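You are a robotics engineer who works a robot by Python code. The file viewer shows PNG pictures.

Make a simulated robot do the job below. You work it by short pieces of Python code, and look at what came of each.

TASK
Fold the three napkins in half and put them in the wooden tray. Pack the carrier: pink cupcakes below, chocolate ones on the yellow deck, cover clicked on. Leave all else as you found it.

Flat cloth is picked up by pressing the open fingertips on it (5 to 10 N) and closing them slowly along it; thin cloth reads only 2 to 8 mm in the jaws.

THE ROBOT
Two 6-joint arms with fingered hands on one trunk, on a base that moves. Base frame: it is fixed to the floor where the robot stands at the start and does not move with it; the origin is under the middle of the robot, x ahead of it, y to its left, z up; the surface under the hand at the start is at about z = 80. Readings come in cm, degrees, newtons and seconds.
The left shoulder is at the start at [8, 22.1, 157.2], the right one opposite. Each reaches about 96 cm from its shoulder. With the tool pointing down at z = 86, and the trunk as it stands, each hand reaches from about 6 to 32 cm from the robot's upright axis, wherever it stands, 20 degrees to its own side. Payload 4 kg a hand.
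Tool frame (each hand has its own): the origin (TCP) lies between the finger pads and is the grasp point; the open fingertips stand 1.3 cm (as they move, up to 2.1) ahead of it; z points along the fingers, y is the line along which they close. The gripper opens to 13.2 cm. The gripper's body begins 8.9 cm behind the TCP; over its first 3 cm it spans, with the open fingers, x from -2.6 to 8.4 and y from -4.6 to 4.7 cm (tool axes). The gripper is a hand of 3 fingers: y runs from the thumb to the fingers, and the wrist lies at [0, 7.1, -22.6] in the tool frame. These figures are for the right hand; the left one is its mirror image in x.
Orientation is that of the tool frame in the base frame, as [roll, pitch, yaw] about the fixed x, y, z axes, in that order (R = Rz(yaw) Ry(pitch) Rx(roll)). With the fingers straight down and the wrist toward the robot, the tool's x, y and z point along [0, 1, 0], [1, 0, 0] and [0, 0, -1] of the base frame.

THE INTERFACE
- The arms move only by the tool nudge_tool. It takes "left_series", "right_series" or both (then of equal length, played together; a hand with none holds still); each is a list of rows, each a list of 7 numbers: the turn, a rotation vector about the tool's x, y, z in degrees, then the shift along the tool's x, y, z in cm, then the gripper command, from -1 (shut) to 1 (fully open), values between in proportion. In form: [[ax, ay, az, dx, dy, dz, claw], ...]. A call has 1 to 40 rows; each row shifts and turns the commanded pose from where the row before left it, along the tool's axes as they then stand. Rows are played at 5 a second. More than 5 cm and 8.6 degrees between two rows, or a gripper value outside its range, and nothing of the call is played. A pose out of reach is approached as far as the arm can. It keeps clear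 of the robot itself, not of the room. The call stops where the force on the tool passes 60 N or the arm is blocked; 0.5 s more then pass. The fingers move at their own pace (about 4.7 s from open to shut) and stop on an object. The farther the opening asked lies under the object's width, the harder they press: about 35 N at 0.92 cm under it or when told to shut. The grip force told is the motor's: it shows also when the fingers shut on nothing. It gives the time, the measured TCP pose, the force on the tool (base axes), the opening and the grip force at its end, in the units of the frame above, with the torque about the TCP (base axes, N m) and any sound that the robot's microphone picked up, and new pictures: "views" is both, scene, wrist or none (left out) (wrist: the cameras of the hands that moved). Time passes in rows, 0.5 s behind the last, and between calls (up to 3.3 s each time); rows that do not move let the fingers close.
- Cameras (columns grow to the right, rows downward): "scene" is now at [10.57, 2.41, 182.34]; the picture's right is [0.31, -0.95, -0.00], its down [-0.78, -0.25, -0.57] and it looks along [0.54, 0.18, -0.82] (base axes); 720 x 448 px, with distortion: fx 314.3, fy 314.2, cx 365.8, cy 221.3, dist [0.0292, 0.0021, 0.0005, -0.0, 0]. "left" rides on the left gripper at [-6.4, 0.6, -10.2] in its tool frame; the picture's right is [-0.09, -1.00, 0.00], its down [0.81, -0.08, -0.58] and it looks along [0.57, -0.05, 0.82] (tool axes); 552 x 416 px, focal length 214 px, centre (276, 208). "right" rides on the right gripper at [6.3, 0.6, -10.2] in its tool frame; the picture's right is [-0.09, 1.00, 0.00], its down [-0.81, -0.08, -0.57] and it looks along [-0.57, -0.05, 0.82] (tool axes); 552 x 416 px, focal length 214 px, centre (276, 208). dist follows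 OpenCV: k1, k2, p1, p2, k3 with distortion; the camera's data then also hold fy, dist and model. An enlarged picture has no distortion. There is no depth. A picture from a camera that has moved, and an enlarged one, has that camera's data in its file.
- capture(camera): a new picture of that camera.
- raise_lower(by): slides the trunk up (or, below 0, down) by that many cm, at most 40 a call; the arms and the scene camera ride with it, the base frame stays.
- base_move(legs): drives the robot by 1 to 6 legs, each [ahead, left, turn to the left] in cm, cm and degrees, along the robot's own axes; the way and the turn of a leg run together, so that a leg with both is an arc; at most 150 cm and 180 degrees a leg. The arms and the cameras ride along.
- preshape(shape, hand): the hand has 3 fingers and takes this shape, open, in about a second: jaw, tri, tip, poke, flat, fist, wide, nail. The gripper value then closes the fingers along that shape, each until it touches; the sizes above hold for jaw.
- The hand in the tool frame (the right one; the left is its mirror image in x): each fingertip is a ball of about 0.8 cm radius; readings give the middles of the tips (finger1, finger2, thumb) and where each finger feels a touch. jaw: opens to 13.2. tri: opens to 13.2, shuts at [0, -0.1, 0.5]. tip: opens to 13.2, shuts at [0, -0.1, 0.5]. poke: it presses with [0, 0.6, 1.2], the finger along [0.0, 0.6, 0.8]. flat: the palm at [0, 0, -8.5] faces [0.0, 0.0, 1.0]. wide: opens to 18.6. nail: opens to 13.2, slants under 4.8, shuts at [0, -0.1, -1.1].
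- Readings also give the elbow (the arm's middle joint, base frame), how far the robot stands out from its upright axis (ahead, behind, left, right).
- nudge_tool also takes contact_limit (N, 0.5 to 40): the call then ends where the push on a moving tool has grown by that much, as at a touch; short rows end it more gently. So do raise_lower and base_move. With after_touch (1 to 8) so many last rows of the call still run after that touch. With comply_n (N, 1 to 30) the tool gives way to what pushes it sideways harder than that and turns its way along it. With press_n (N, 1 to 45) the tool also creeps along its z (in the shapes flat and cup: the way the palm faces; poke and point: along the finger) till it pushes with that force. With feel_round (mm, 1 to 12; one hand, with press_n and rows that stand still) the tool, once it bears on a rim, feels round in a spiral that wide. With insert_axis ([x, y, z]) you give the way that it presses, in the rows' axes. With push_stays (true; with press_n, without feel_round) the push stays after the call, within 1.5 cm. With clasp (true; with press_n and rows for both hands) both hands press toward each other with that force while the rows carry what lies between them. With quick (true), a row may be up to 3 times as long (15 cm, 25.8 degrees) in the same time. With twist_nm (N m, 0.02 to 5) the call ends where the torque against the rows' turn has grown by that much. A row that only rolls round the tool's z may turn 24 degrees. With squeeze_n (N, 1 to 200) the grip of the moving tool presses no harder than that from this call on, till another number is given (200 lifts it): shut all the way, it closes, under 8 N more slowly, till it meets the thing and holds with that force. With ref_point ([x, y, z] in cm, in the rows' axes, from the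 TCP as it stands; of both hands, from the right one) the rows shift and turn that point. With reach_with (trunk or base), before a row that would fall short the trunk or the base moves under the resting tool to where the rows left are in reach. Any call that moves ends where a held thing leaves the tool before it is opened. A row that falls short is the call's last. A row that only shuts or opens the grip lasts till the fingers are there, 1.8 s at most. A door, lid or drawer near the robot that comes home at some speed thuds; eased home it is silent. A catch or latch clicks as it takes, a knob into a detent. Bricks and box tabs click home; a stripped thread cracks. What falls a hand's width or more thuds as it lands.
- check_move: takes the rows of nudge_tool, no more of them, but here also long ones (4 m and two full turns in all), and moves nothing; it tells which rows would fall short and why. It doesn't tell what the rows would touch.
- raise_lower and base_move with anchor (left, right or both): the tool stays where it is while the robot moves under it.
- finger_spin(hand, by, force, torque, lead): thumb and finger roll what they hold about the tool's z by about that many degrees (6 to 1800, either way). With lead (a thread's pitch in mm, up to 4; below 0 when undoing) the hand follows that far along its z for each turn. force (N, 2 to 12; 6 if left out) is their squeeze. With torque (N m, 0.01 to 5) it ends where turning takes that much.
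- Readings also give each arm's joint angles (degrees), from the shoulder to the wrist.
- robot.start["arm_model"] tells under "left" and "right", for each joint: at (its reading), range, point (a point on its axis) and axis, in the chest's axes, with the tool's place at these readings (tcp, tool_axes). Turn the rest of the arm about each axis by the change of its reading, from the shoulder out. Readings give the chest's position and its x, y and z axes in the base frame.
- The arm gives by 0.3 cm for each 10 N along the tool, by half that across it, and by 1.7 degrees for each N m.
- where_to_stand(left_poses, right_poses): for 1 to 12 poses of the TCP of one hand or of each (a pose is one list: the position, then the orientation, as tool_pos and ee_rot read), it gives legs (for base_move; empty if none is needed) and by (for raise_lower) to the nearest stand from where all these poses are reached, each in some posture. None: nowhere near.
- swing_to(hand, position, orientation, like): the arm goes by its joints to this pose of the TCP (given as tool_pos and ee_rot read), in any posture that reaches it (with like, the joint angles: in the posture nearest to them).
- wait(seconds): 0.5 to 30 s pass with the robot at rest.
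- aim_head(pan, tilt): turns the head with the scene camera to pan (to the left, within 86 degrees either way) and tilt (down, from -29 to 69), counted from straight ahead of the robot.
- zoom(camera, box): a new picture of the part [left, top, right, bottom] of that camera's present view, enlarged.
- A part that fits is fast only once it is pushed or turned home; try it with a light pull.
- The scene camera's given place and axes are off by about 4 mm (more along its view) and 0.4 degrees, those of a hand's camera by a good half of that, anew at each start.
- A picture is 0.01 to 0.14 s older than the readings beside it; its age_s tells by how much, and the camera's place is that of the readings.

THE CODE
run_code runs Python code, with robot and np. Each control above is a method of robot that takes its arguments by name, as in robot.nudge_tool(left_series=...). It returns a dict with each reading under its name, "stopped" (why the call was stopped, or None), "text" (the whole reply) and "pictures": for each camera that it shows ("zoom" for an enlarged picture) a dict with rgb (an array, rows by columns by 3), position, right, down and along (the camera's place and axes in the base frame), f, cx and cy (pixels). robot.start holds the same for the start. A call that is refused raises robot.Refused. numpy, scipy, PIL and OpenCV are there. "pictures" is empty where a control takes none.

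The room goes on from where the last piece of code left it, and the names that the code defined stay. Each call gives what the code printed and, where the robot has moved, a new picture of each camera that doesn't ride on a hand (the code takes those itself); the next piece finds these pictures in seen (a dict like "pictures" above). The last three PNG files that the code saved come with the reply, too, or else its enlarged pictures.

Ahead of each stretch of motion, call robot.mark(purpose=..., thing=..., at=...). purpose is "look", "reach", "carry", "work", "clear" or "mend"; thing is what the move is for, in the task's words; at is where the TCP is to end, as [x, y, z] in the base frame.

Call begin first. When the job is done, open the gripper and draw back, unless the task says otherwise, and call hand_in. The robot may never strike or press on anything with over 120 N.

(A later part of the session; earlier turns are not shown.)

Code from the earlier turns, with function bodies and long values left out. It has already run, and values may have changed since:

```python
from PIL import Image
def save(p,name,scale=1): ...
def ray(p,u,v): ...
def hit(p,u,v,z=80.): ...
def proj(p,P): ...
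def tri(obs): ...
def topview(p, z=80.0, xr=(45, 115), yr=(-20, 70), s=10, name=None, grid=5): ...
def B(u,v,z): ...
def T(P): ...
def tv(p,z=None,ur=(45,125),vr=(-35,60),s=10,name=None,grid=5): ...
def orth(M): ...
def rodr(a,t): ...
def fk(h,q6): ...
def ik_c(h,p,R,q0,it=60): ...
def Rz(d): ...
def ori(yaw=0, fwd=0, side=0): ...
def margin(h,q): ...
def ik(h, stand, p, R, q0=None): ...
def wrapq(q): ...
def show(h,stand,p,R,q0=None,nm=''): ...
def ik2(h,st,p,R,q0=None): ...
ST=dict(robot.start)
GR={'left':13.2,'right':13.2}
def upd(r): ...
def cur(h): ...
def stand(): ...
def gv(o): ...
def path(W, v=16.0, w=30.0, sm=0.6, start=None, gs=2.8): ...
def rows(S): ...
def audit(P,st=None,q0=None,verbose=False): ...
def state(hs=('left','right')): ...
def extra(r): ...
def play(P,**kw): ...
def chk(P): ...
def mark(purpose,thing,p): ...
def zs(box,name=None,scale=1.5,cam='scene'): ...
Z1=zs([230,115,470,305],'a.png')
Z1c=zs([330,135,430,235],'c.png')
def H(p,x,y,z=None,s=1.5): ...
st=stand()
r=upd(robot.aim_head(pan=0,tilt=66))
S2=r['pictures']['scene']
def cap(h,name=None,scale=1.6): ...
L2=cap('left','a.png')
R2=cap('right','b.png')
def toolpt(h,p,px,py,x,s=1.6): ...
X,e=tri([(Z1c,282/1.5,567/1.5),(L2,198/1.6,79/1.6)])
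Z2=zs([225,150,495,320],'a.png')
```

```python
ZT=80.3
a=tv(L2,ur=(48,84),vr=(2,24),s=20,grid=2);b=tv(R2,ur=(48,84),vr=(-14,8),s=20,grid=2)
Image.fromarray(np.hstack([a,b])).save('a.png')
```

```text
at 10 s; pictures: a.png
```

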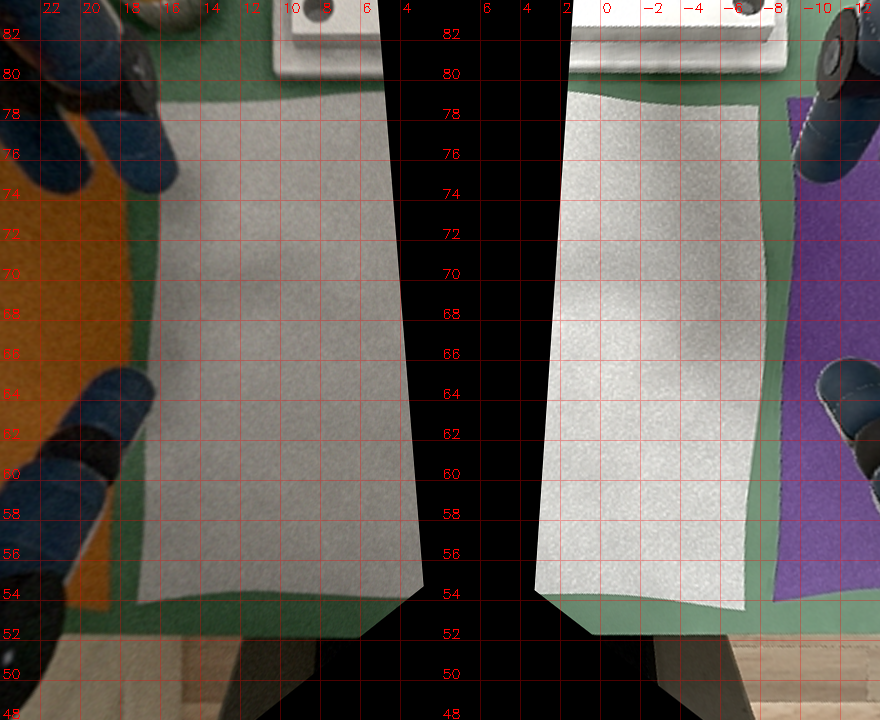

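```python
W={'left':[((66.5,13.9,85),ori(0,1.3),4.5),((66.5,13.9,82.4),None,4.5,8)],'right':[((66.3,-5.5,85),ori(0,1.3),4.5),((66.3,-5.5,82.4),None,4.5,8)]}
P=path(W); audit(P); c_=robot.check_move(**{h+'_series':rows(S) for h,S in P.items()}); print(c_['text'])
if 'every row is in reach' in c_['text']:
    mark('reach','white napkin',(66.5,13.9,81.4))
    play(P)
    still=[[0,0,0,0,0,0,gv(4.5)]]*8
    r=upd(robot.nudge_tool(left_series=still,right_series=still,press_n=7)); extra(r); state()
    print(ST['left_fingertips'],ST['right_fingertips'])
    cap('left','a.png');cap('right','b.png')
```

```text
left rows 7 margin (8, 'joint', 6, 'row', 0) err 0.0 arm max v 41.2 max u 80.1 elbow low 113 dq 5 q end [ -35.  -23.   91.   22. -101.   33.]
right rows 7 margin (8, 'joint', 6, 'row', 0) err 0.0 arm max v 1.5 max u 80.0 elbow low 113 dq 5 q end [-42. -21.  90.  25. -99.  39.]
every row is in reach
left fingertips at the last pose, as now bent (base frame): [[62.1, 33.7, 82.0], [61.4, 36.0, 82.0], [55.8, 32.9, 81.9]]
right fingertips at the last pose, as now bent (base frame): [[67.2, 17.4, 82.0], [68.0, 15.2, 82.0], [61.6, 14.3, 81.9]]
  > left joints allow a turn about the tool's z of: [220.0, -110.0]
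  > right joints allow a turn about the tool's z of: [100.0, -220.0]
left miss [-0.04  0.04 -0.02] deg 0.2
right miss [-0.02 -0.04 -0.01] deg 0.2
left T [66.46 13.94 82.38] z [ 0.02 -0.   -1.  ] y [1.   0.   0.02] open 4.53 gf 0.1 F [ 0.5 -0.2  0.2] q [ -36.  -24.   92.   22. -100.   33.]
right T [66.28 -5.54 82.39] z [ 0.02 -0.   -1.  ] y [1.   0.   0.02] open 4.53 gf 0.0 F [0.1 0.4 0.2] q [-42. -22.  91.  25. -99.  39.]
stand [ 49.71   2.94  -0.2  157.2 ] t 12.8 stopped None
  > left_mean force: [0.1, 0.24, 3.05]
  > right_mean force: [-0.32, -0.57, 3.06]
  > right_touch: [-, -, [0.13, -3.45, 1.4]]
  > left joints allow a turn about the tool's z of: [220.0, -110.0]
  > right joints allow a turn about the tool's z of: [100.0, -220.0]
left T [66.38 13.96 81.52] z [ 0.02 -0.   -1.  ] y [1.   0.   0.02] open 4.55 gf 0.1 F [0.1 0.3 5.6] q [ -36.  -23.   90.   22. -100.   33.]
right T [66.29 -5.56 81.47] z [ 0.02 -0.   -1.  ] y [1.   0.   0.02] open 4.55 gf 0.1 F [-0.8 -1.2  6.1] q [-42. -21.  88.  25. -98.  38.]
stand [ 49.67   2.94  -0.2  157.2 ] t 14.8 stopped None
[[-1.19, 3.11, 0.49], [1.18, 3.08, 0.52], [0.0, -3.1, 0.37]] [[1.15, 3.09, 0.53], [-1.18, 3.12, 0.54], [0.09, -3.1, 0.5]]
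at 15 s; pictures: scene, a.png, b.png
```

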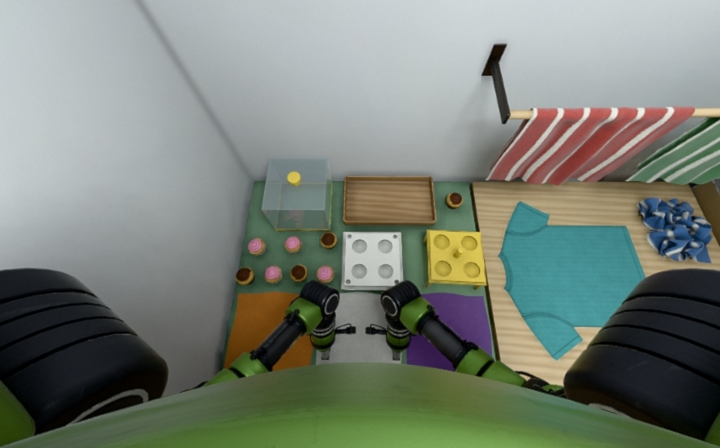

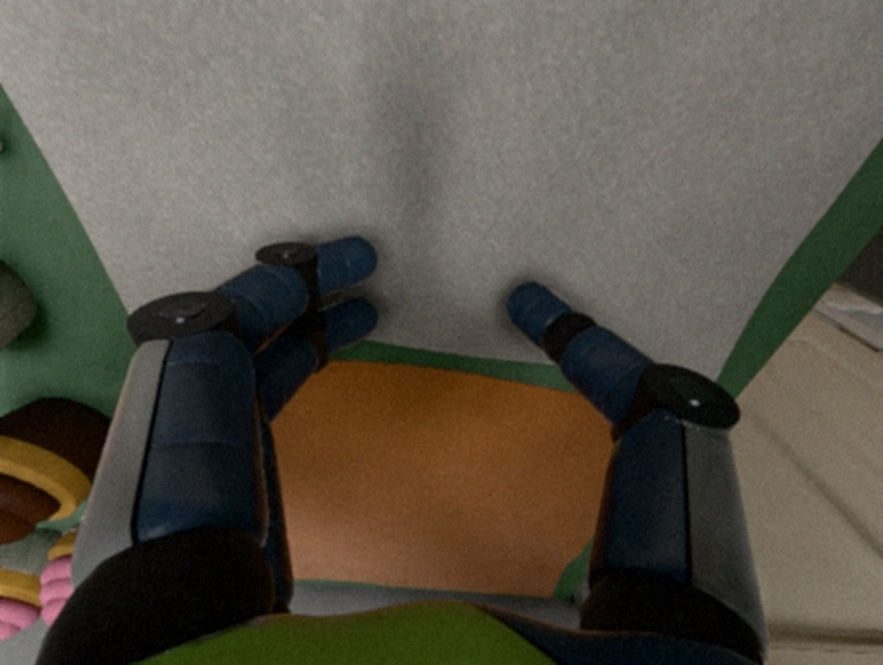

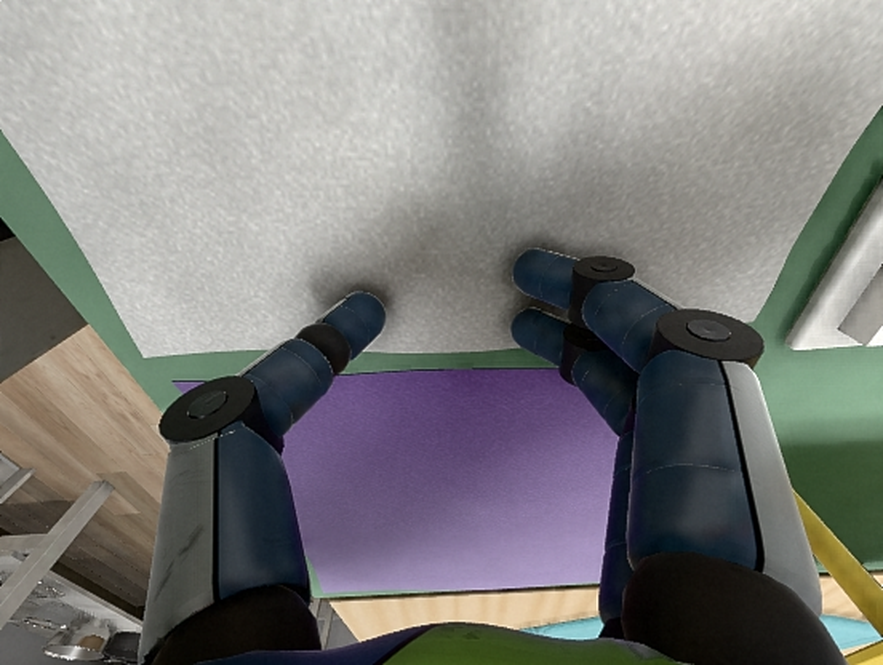

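```python
mark('work','white napkin',(66.4,13.9,81.4))
cl=[[0,0,0,0,0,0,gv(4.5)]]*2+[[0,0,0,0,0,0,gv(o)] for o in (4.1,3.7,3.3,2.9,2.5,2.1,1.7,1.3,0.8,0,0,0,0)]
r=upd(robot.nudge_tool(left_series=cl,right_series=cl,press_n=7)); extra(r); GR.update(left=0,right=0); state()
print(ST['left_fingertips'],ST['right_fingertips'])
cap('left','a.png');cap('right','b.png');zs([290,270,430,370],'c.png')
```

```text
> left_mean force: [-0.69, 0.11, 5.15]
  > right_mean force: [-0.48, -0.79, 4.63]
  > left joints allow a turn about the tool's z of: [220.0, -110.0]
  > right joints allow a turn about the tool's z of: [100.0, -220.0]
  > stopped in row 4 (right hand): the held thing left the tool; the commanded pose is now the measured one
left T [66.55 13.95 81.51] z [ 0.02 -0.   -1.  ] y [1.   0.   0.02] open 3.55 gf 0.0 F [1.3 0.2 2.8] q [-36. -23.  90.  22. -99.  33.]
right T [66.53 -5.45 81.41] z [ 0.03  0.   -1.  ] y [1.   0.   0.03] open 3.4 gf 0.0 F [3.2 0.3 5.1] q [-42. -21.  88.  25. -97.  38.]
stand [ 49.81   2.96  -0.2  157.2 ] t 16.4 stopped stopped in row 4 (right hand): the held thing left the tool; the commanded pose is now the measured one
[[-1.18, 2.65, 0.51], [1.25, 2.62, 0.54], [0.03, -2.6, 0.47]] [[1.21, 2.48, 0.5], [-1.17, 2.62, 0.52], [0.01, -2.16, 0.37]]
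at 17 s; pictures: scene, a.png, b.png, c.png
```

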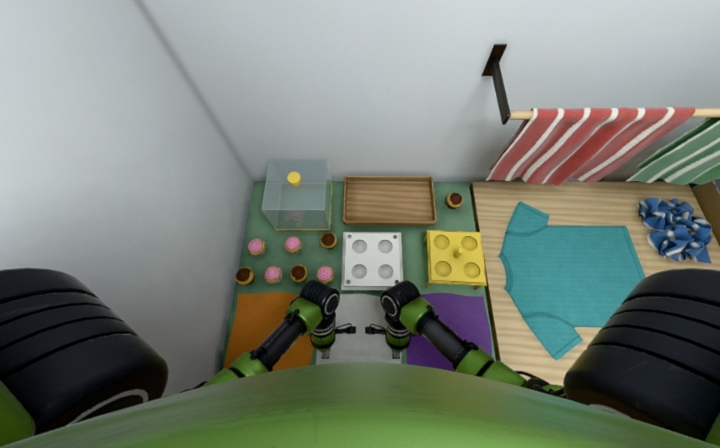

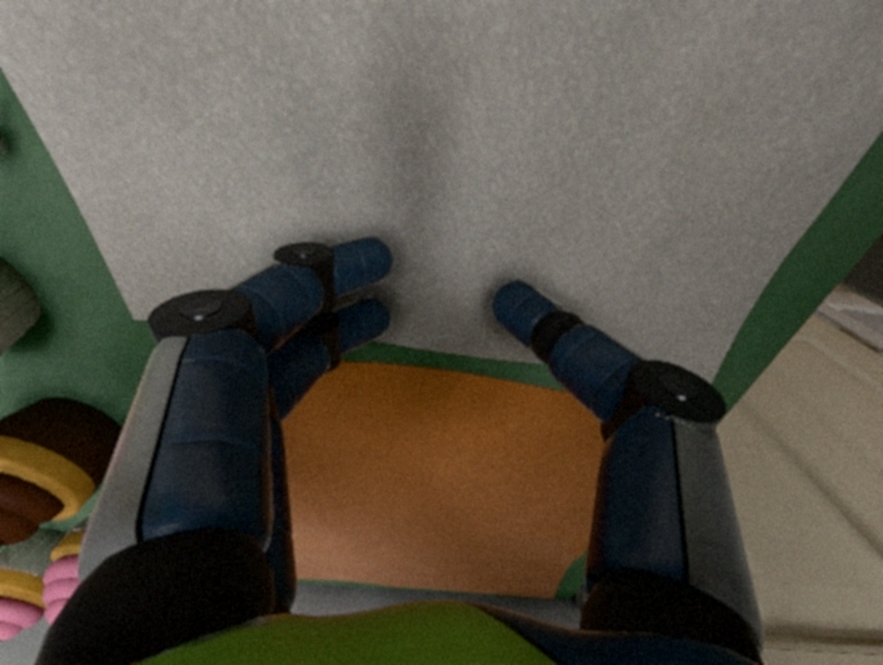

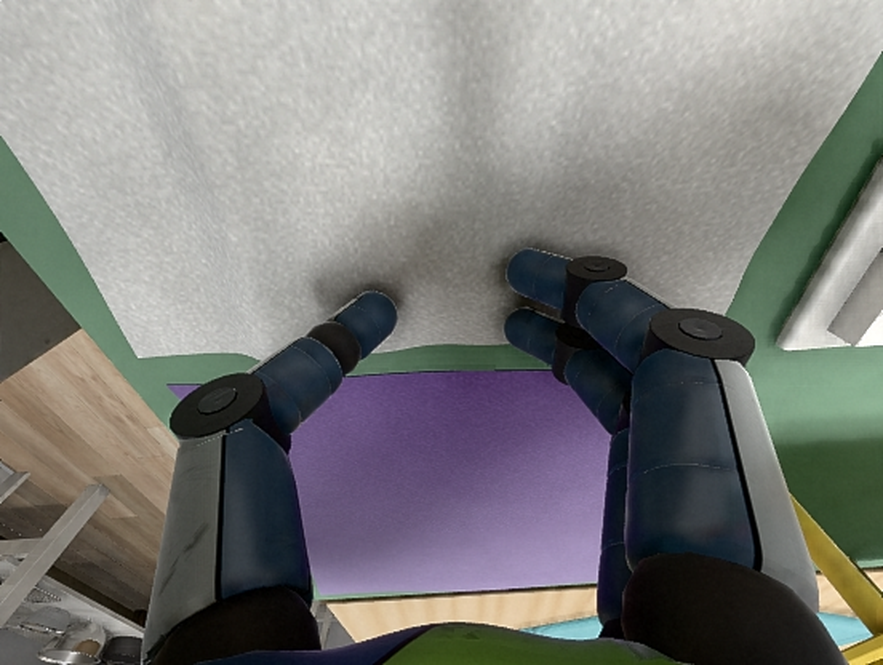

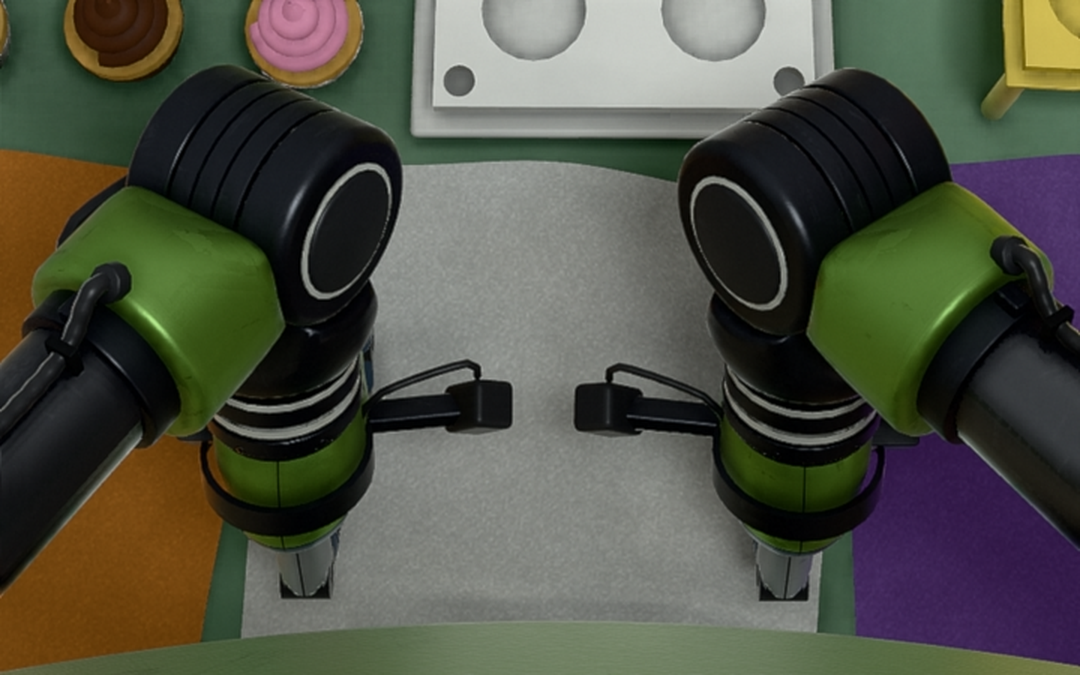

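```python
cl=[[0,0,0,0,0,0,gv(3.5)]]*3+[[0,0,0,0,0,0,-1]]*6
r=upd(robot.nudge_tool(left_series=cl,right_series=cl,press_n=7)); extra(r); GR.update(left=0,right=0); state()
print(ST['left_fingertips'],ST['right_fingertips'])
cap('left','a.png');cap('right','b.png');_=zs([290,270,430,370],'c.png')
```

```text
> left_mean force: [-0.84, -0.06, 6.49]
  > right_mean force: [-1.74, -0.3, 7.34]
  > left joints allow a turn about the tool's z of: [220.0, -110.0]
  > right joints allow a turn about the tool's z of: [100.0, -220.0]
  > stopped in row 4 (left hand): the held thing left the tool; the commanded pose is now the measured one
left T [66.4  13.93 81.45] z [ 0.02 -0.   -1.  ] y [1.   0.   0.02] open 0.0 gf 0.0 F [0.4 0.1 4.2] q [-36. -23.  90.  22. -99.  33.]
right T [66.15 -5.57 81.62] z [ 0.02 -0.   -1.  ] y [1.   0.   0.02] open 0.0 gf 3.1 F [-0.9 -0.4  1. ] q [-42. -21.  89.  25. -98.  39.]
stand [ 49.74   2.94  -0.2  157.19] t 21.1 stopped stopped in row 4 (left hand): the held thing left the tool; the commanded pose is now the measured one
[[-1.2, 0.1, 0.52], [1.17, 0.12, 0.45], [0.01, -1.35, 0.32]] [[1.21, 0.23, 0.56], [-1.13, 0.18, 0.64], [0.08, -0.62, 0.47]]
at 21 s; pictures: scene, a.png, b.png, c.png
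```

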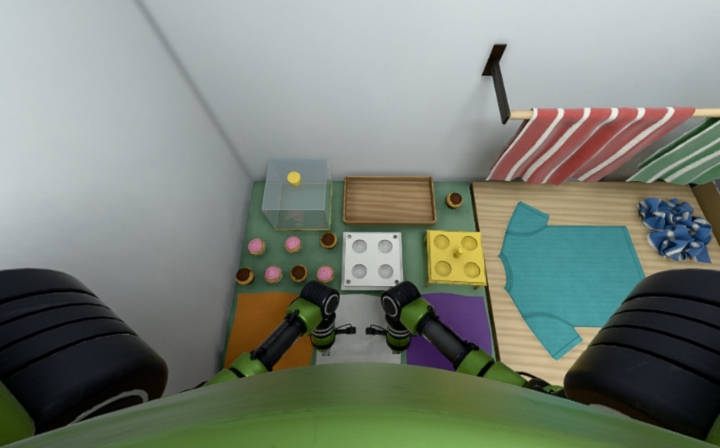

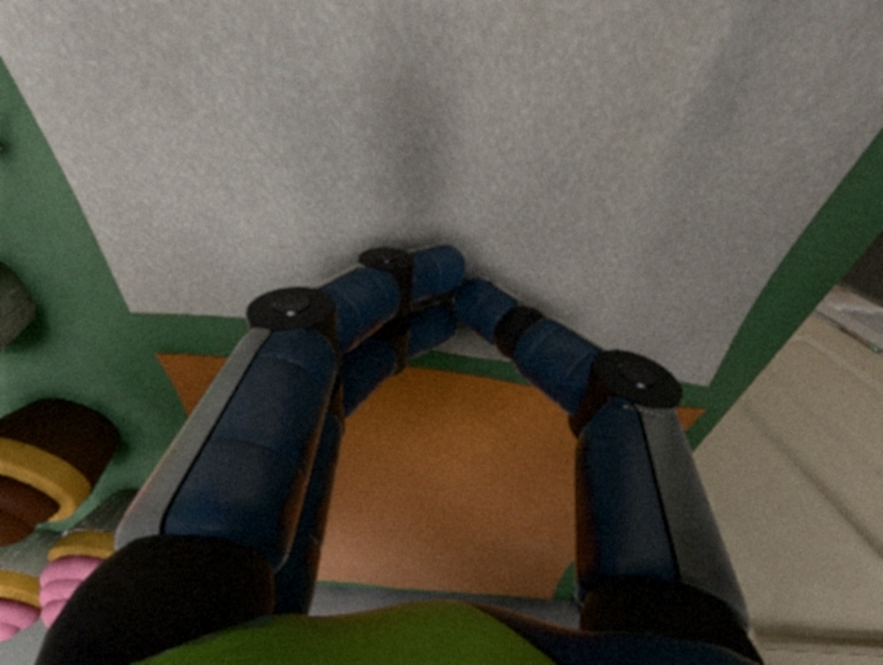

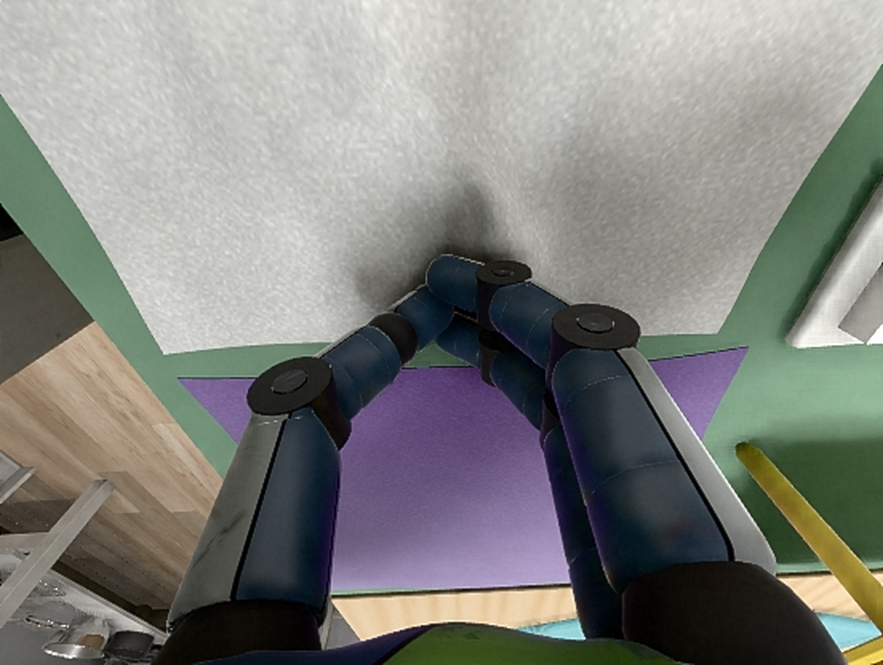

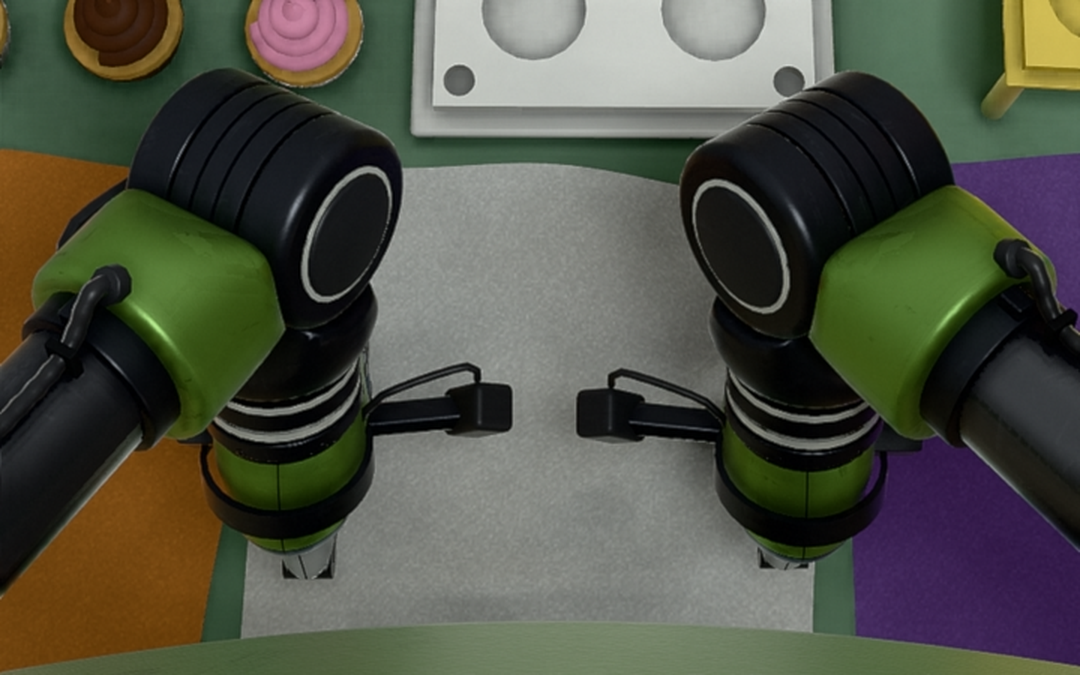

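```python
_=zs([200,100,380,250],'a.png',cam='left');_=zs([200,100,380,250],'b.png',cam='right')
L3=cap('left');R3=cap('right')
a=tv(L3,z=80.2,ur=(48,84),vr=(2,24),s=20,grid=2);b=tv(R3,z=80.2,ur=(48,84),vr=(-14,8),s=20,grid=2)
Image.fromarray(np.hstack([a,b])).save('c.png')
print(r['text'])
```

```text
time: 21.1
left_tool_pos: [58.79, 33.87, 81.45]
left_ee_rot: [178.9, 0.2, 108.1]
left_force: [0.4, 0.2, 4.2]
left_mean force: [-0.84, -0.06, 6.49]
left_ft_torque: [0.03, 0.17, -0.05]
left_opening: 0.0
left_gripper_force: 0.0
left_shape: jaw
left_fingertips: [[-1.2, 0.1, 0.52], [1.17, 0.12, 0.45], [0.01, -1.35, 0.32]]
left_joint angles: [-35.8, -22.7, 0.0, 89.5, 21.9, -99.2, 32.8]
left_elbow: [36.5, 45.0, 121.2]
right_tool_pos: [64.61, 15.26, 81.62]
right_ee_rot: [179.1, 0.1, 108.3]
right_force: [-0.7, -0.6, 1.0]
right_mean force: [-1.74, -0.3, 7.34]
right_ft_torque: [0.09, -0.01, -0.02]
right_opening: 0.0
right_gripper_force: 3.1
right_shape: jaw
right_fingertips: [[1.21, 0.23, 0.56], [-1.13, 0.18, 0.64], [0.08, -0.62, 0.47]]
right_joint angles: [-42.0, -20.9, 0.0, 88.6, 25.1, -98.0, 38.6]
right_elbow: [55.9, -8.8, 120.8]
left joints allow a turn about the tool's z of: [220.0, -110.0]
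right joints allow a turn about the tool's z of: [100.0, -220.0]
trunk travel left (down, up): [-82.4, 1.6]
robot x, y, heading: [46.33, 18.22, 17.9]
stands out: [30.0, 29.0, 36.0, 37.0]
chest position: [46.36, 18.25, 157.19]
chest axes: [[0.9499, 0.3127, -0.0005], [-0.3127, 0.9499, 0.0], [0.0005, 0.0002, 1.0]]
head pan, tilt: [0.0, 66.0]
stopped in row 4 (left hand): the held thing left the tool; the commanded pose is now the measured one
at 21 s; pictures: a.png, b.png, c.png
```

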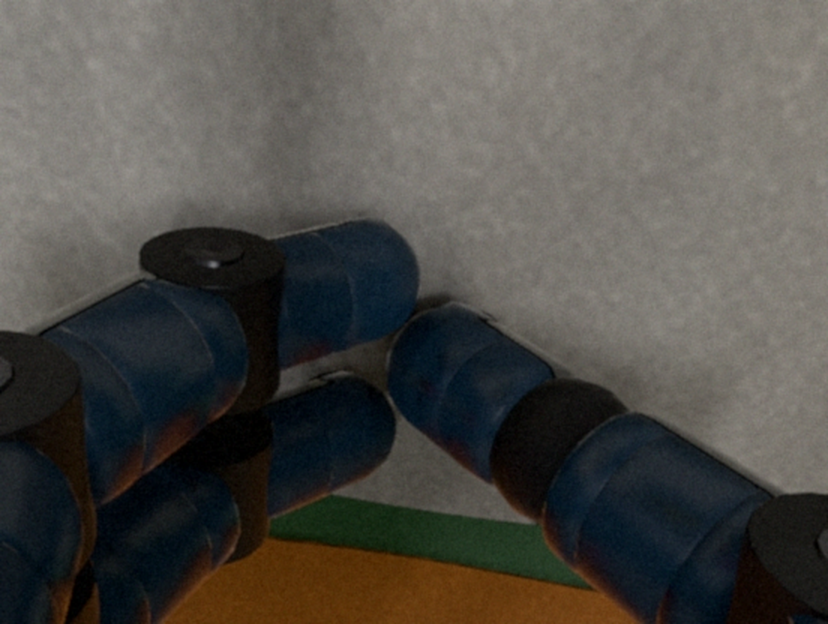

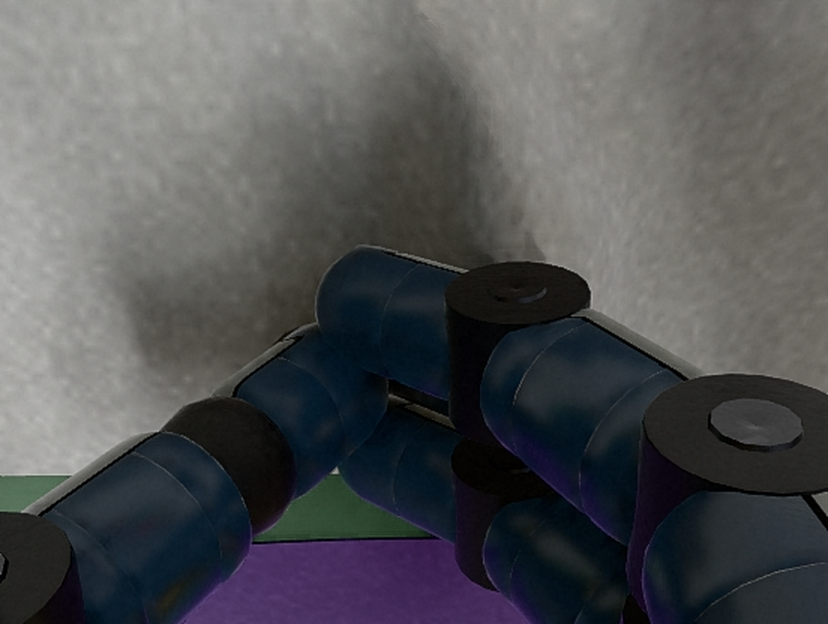

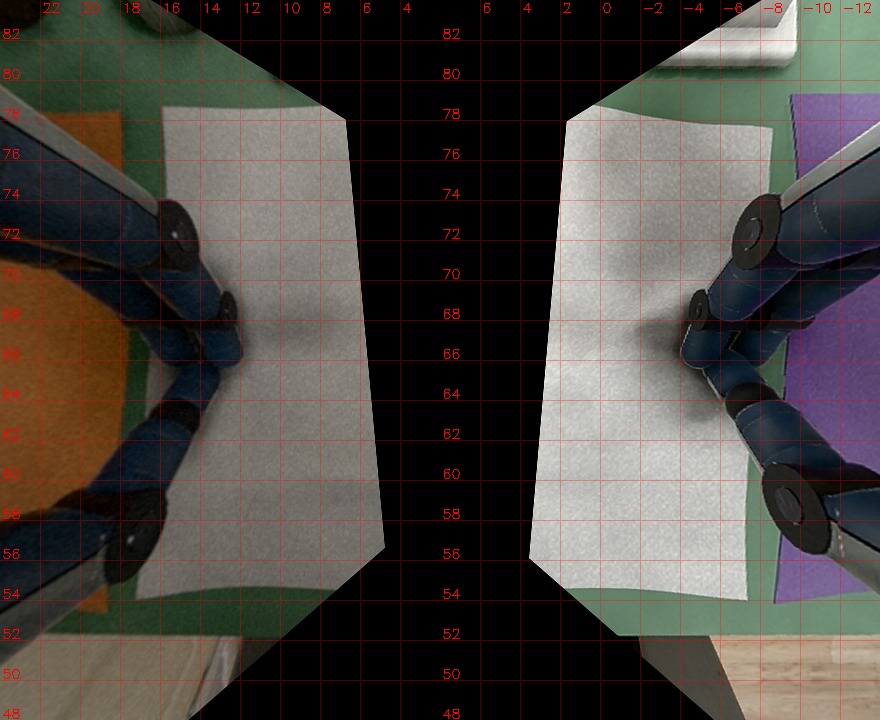

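```python
mark('mend','white napkin',(66.4,13.9,81.4))
P=path({'left':[((66.5,13.7,83.0),ori(0,1.3),0)],'right':[((66.0,-5.4,83.0),ori(0,1.3),0)]},v=6,sm=0.3)
RR={h:rows(S) for h,S in P.items()}
for h in RR: RR[h]+=[[0,0,0,0,0,0,gv(9.5)]]*3
r=upd(robot.nudge_tool(left_series=RR['left'],right_series=RR['right'])); extra(r); GR.update(left=9.5,right=9.5); state()
```

```text
> left_mean force: [1.09, 0.41, -0.62]
  > right_mean force: [-0.15, -0.14, -0.32]
  > left joints allow a turn about the tool's z of: [220.0, -110.0]
  > right joints allow a turn about the tool's z of: [100.0, -220.0]
left T [66.42 13.67 82.85] z [ 0.02 -0.   -1.  ] y [1.   0.   0.02] open 9.55 gf 0.0 F [ 1.1  0.1 -0.4] q [ -36.  -24.   93.   22. -101.   34.]
right T [66.05 -5.43 83.02] z [ 0.03 -0.   -1.  ] y [1.   0.   0.03] open 9.45 gf 0.0 F [-0.3 -0.1 -0.3] q [-43. -22.  92.  25. -99.  40.]
stand [ 49.71   2.94  -0.2  157.2 ] t 23.1 stopped None
at 23 s; pictures: scene
```

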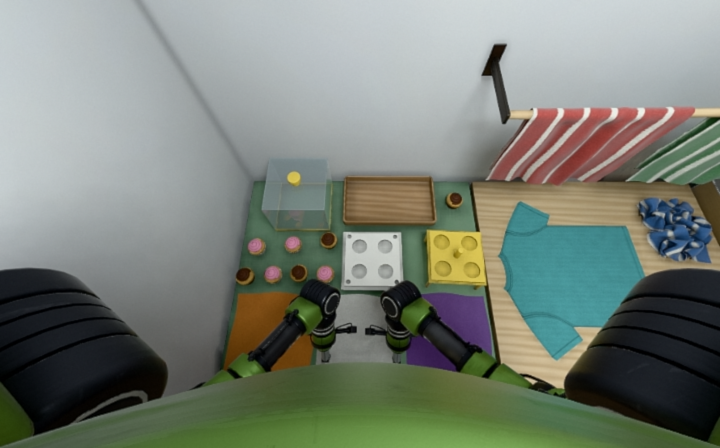

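```python
L3=cap('left');R3=cap('right')
a=tv(L3,z=80.2,ur=(48,84),vr=(2,24),s=20,grid=2);b=tv(R3,z=80.2,ur=(48,84),vr=(-14,8),s=20,grid=2)
Image.fromarray(np.hstack([a,b])).save('c.png')
still=[[0,0,0,0,0,0,gv(9.5)]]*11
r=upd(robot.nudge_tool(left_series=still,right_series=still,press_n=9)); extra(r); state()
print(ST['left_fingertips'],ST['right_fingertips'])
_=cap('left','a.png');_=cap('right','b.png')
```

```text
> left_mean force: [0.67, 0.35, 3.93]
  > right_mean force: [0.27, -0.67, 3.75]
  > left joints allow a turn about the tool's z of: [220.0, -110.0]
  > right joints allow a turn about the tool's z of: [100.0, -220.0]
left T [66.43 13.69 81.36] z [ 0.01 -0.   -1.  ] y [1.   0.   0.01] open 9.38 gf 0.1 F [ 0.4 -0.1  7.5] q [-36. -22.  89.  22. -99.  33.]
right T [66.1  -5.39 81.42] z [ 0.01 -0.   -1.  ] y [1.   0.01 0.01] open 9.57 gf 0.1 F [ 0.3 -1.8  8.3] q [-42. -20.  88.  25. -98.  39.]
stand [ 49.69   2.92  -0.2  157.2 ] t 25.6 stopped None
[[-1.1, 5.51, 0.46], [1.15, 5.65, 0.46], [0.03, -5.72, 0.39]] [[1.14, 5.63, 0.44], [-1.27, 5.61, 0.52], [0.0, -5.7, 0.36]]
at 26 s; pictures: scene, c.png, a.png, b.png
```

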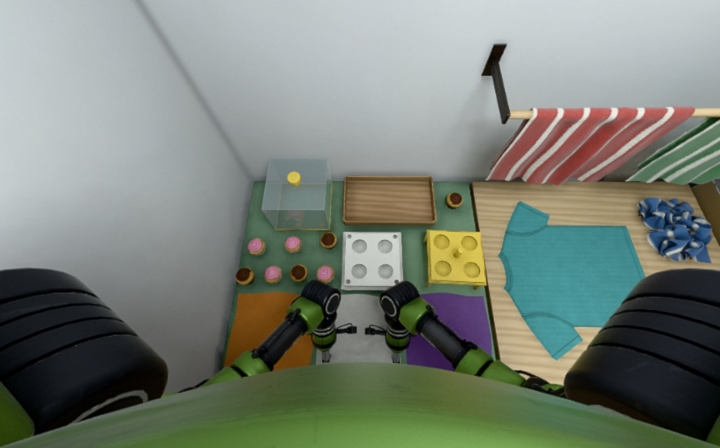

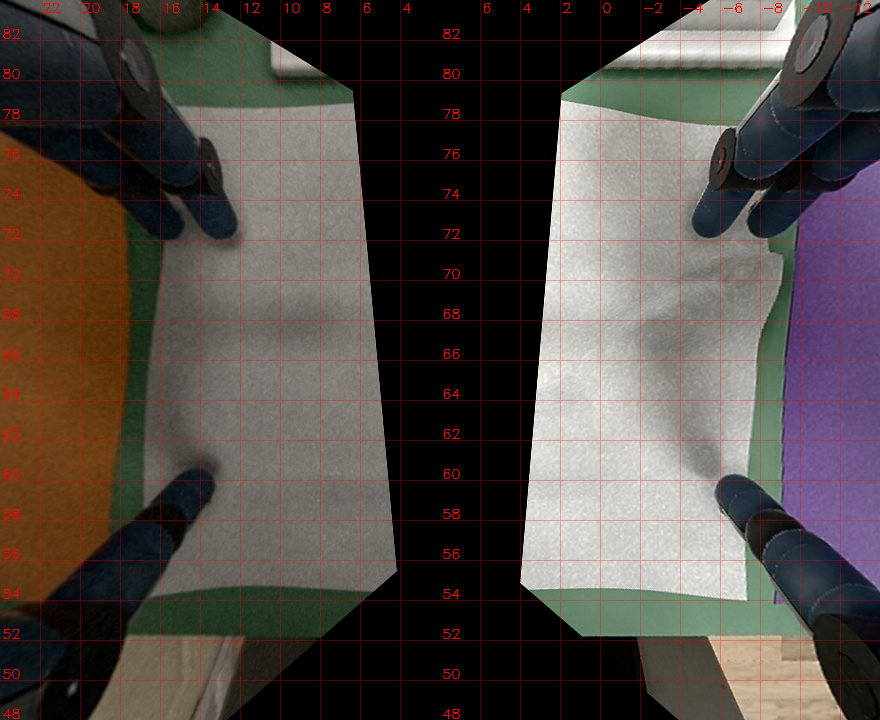

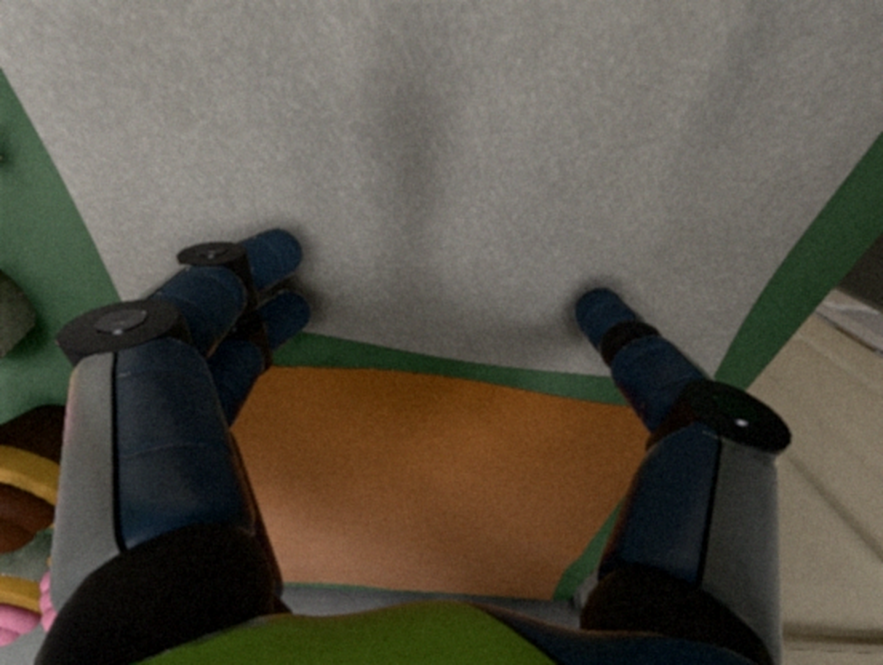

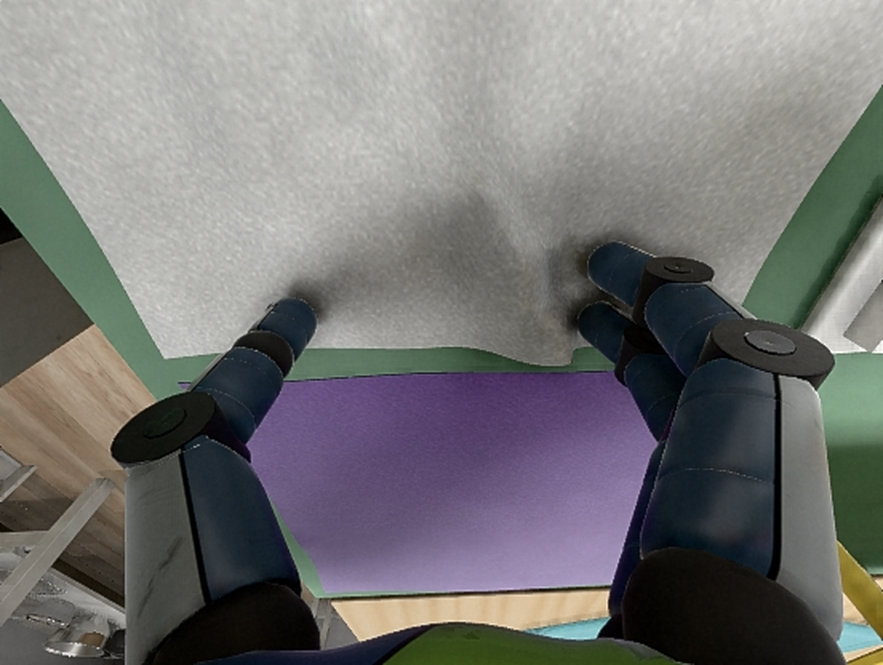

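```python
mark('work','white napkin',(66.4,13.7,81.4))
def close_rows(seq,hs=('left','right'),press=9):
    rr=[[0,0,0,0,0,0,gv(o)] for o in seq]
    r=upd(robot.nudge_tool(**{h+'_series':rr for h in hs},press_n=press)); extra(r)
    for h in hs: GR[h]=seq[-1]
    state(hs); print([ST[h+'_fingertips'] for h in hs]); return r
r=close_rows([9.5,9.5]+list(np.arange(9.15,4.9,-0.35)))
_=cap('left','a.png');_=cap('right','b.png')
```

```text
> left_mean force: [1.8, 0.16, 8.52]
  > right_mean force: [-0.47, -0.92, 8.92]
  > left joints allow a turn about the tool's z of: [220.0, -110.0]
  > right joints allow a turn about the tool's z of: [100.0, -220.0]
  > stopped in row 10 (left hand): the held thing left the tool; the commanded pose is now the measured one
left T [66.87 13.55 81.42] z [ 0.01 -0.01 -1.  ] y [1.   0.   0.01] open 6.28 gf 0.1 F [ 6.4  0.2 11.5] q [ -36.  -22.   89.   22. -100.   33.]
right T [66.22 -5.36 81.55] z [ 0.01 -0.   -1.  ] y [1.   0.01 0.01] open 6.95 gf 0.0 F [ 1.1 -0.8  2.5] q [-42. -20.  88.  25. -98.  39.]
stand [ 49.79   2.93  -0.2  157.2 ] t 32.2 stopped stopped in row 10 (left hand): the held thing left the tool; the commanded pose is now the measured one
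[[[-1.23, 4.34, 0.54], [1.21, 4.2, 0.49], [0.05, -3.59, 0.25]], [[1.2, 4.18, 0.5], [-1.15, 4.23, 0.47], [0.03, -4.45, 0.53]]]
at 33 s; pictures: scene, a.png, b.png
```

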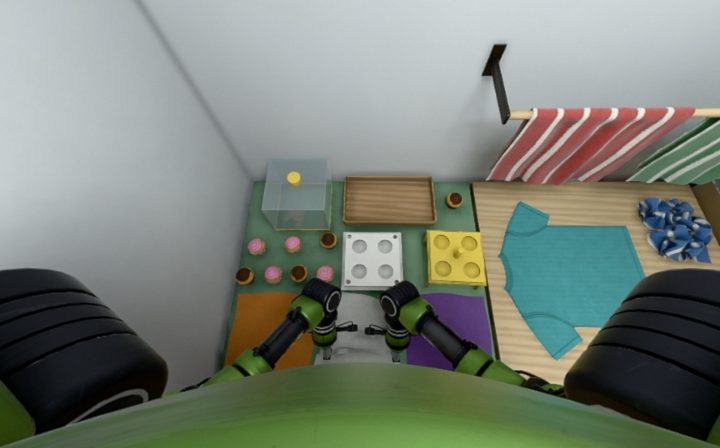

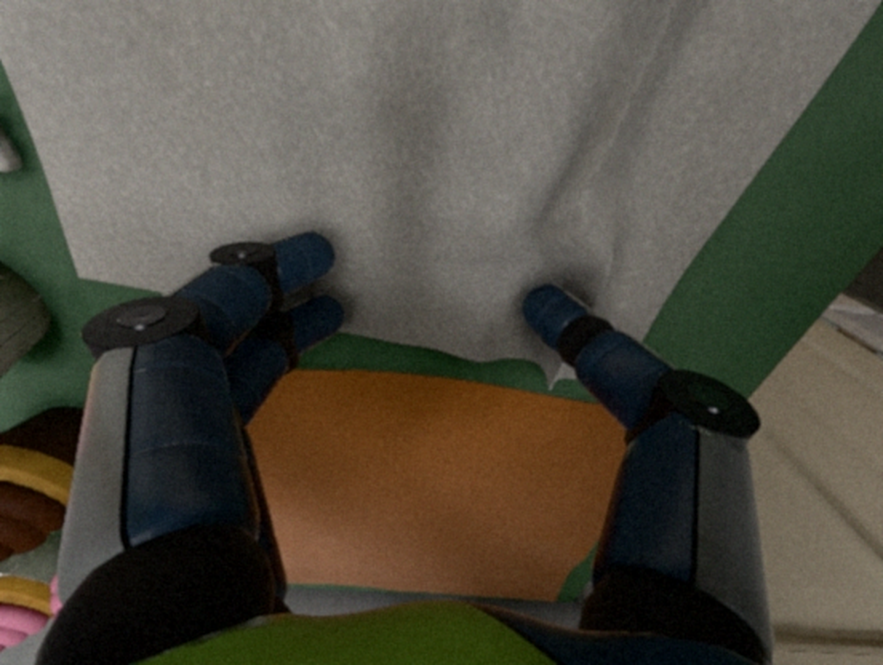

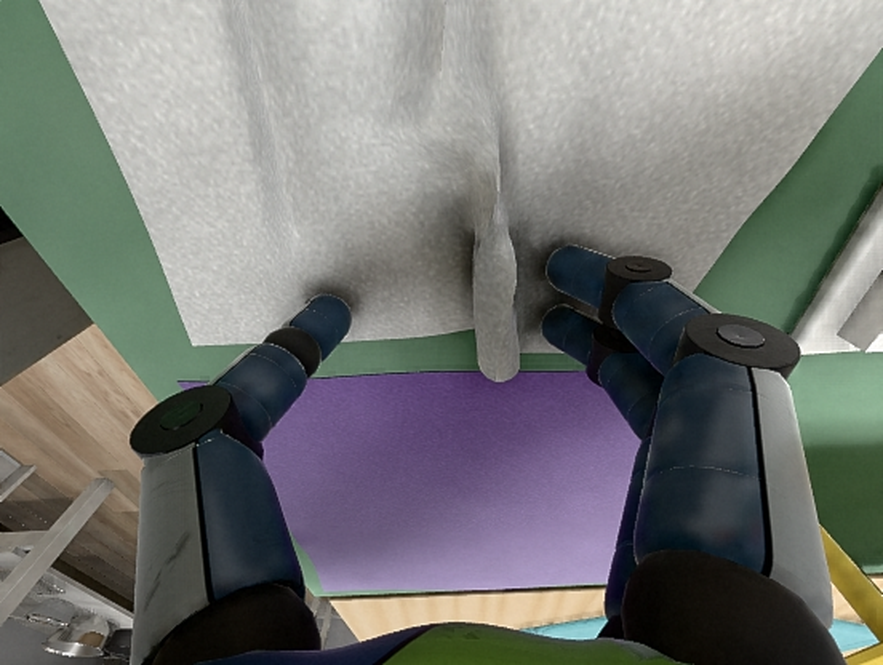

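```python
L3=cap('left');R3=cap('right')
a=tv(L3,z=80.2,ur=(48,84),vr=(2,24),s=20,grid=2);b=tv(R3,z=80.2,ur=(48,84),vr=(-14,8),s=20,grid=2)
Image.fromarray(np.hstack([a,b])).save('c.png')
_=zs([170,100,430,280],'a.png',cam='left');_=zs([300,280,420,370],'b.png')
```

```text
at 33 s; pictures: c.png, a.png, b.png
```

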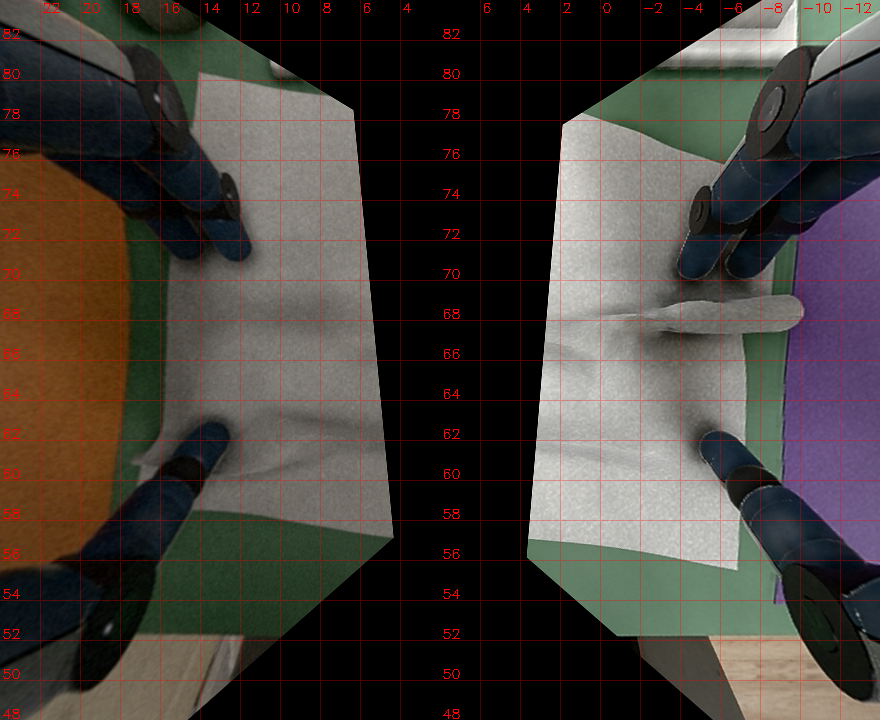

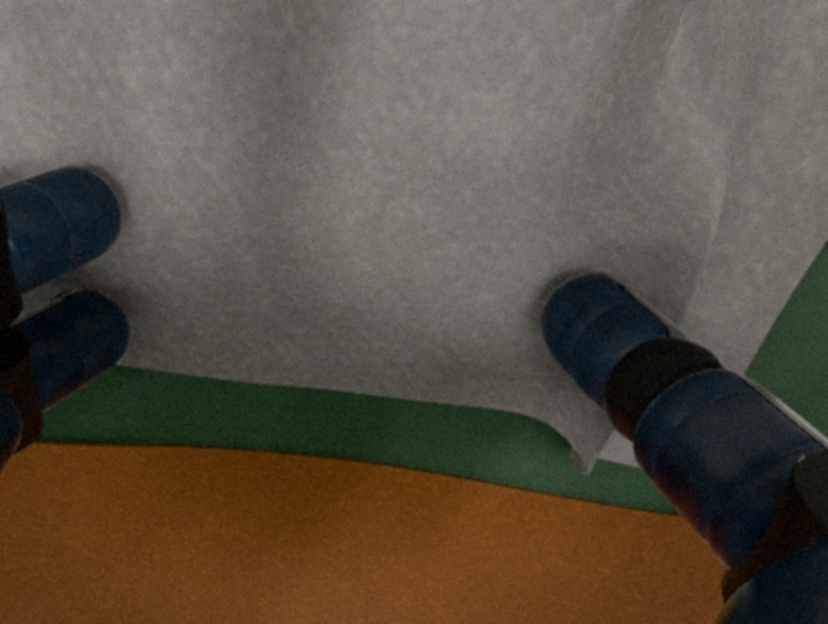

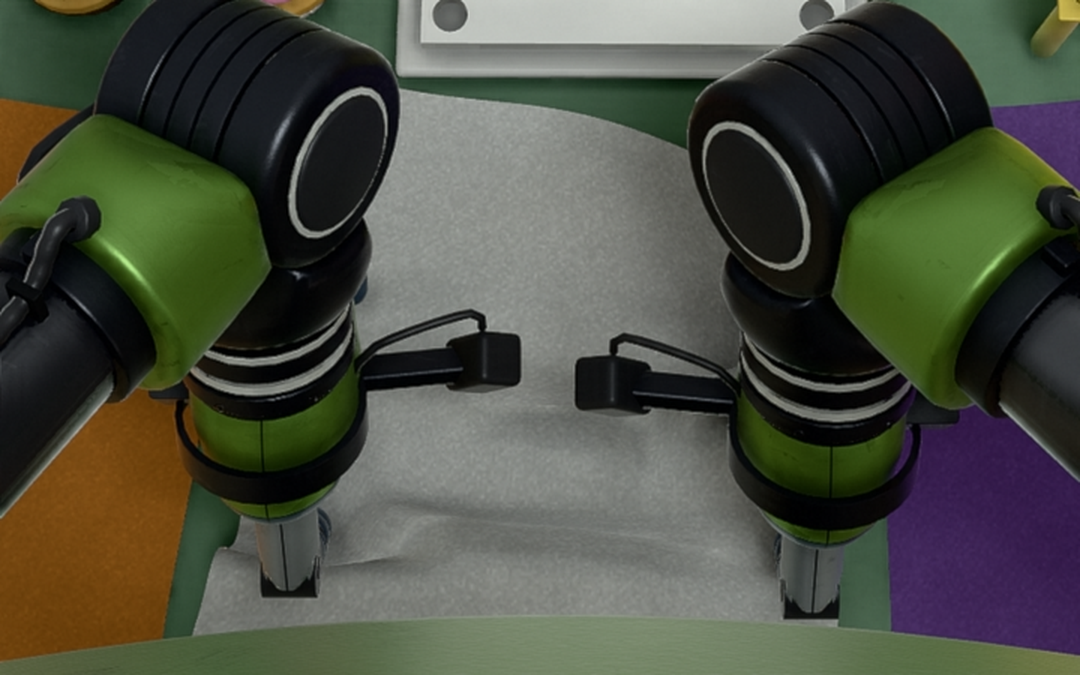

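```python
def close_all(h,frm,to=0,press=8,step=0.45,maxcalls=5):
    o=frm
    for k in range(maxcalls):
        seq=[o]*3+[x for x in np.arange(o-step,max(to,1.2)-1e-6,-step)]
        if to<1.2: seq+=[0,0,0]
        r=close_rows(seq,(h,),press)
        if not r['stopped']: break
        o=ST[h+'_opening']
        if o<max(to,1.2)+0.3: break
    return r
r=close_all('right',6.9,maxcalls=1)
_=cap('left','a.png');_=cap('right','b.png')
```

```text
> left_mean force: [3.19, 0.43, 13.19]
  > right_mean force: [0.89, -0.49, 8.09]
  > right joints allow a turn about the tool's z of: [100.0, -220.0]
right T [66.18 -5.37 81.43] z [ 0.02 -0.   -1.  ] y [1.   0.01 0.02] open 0.0 gf 35.4 F [ 1.5 -1.8  9.6] q [-42. -20.  88.  25. -98.  39.]
stand [ 49.68   2.89  -0.2  157.21] t 42.6 stopped None
[[[1.16, 0.54, 0.45], [-1.2, 0.68, 0.51], [0.08, -0.74, 0.34]]]
at 43 s; pictures: scene, a.png, b.png
```

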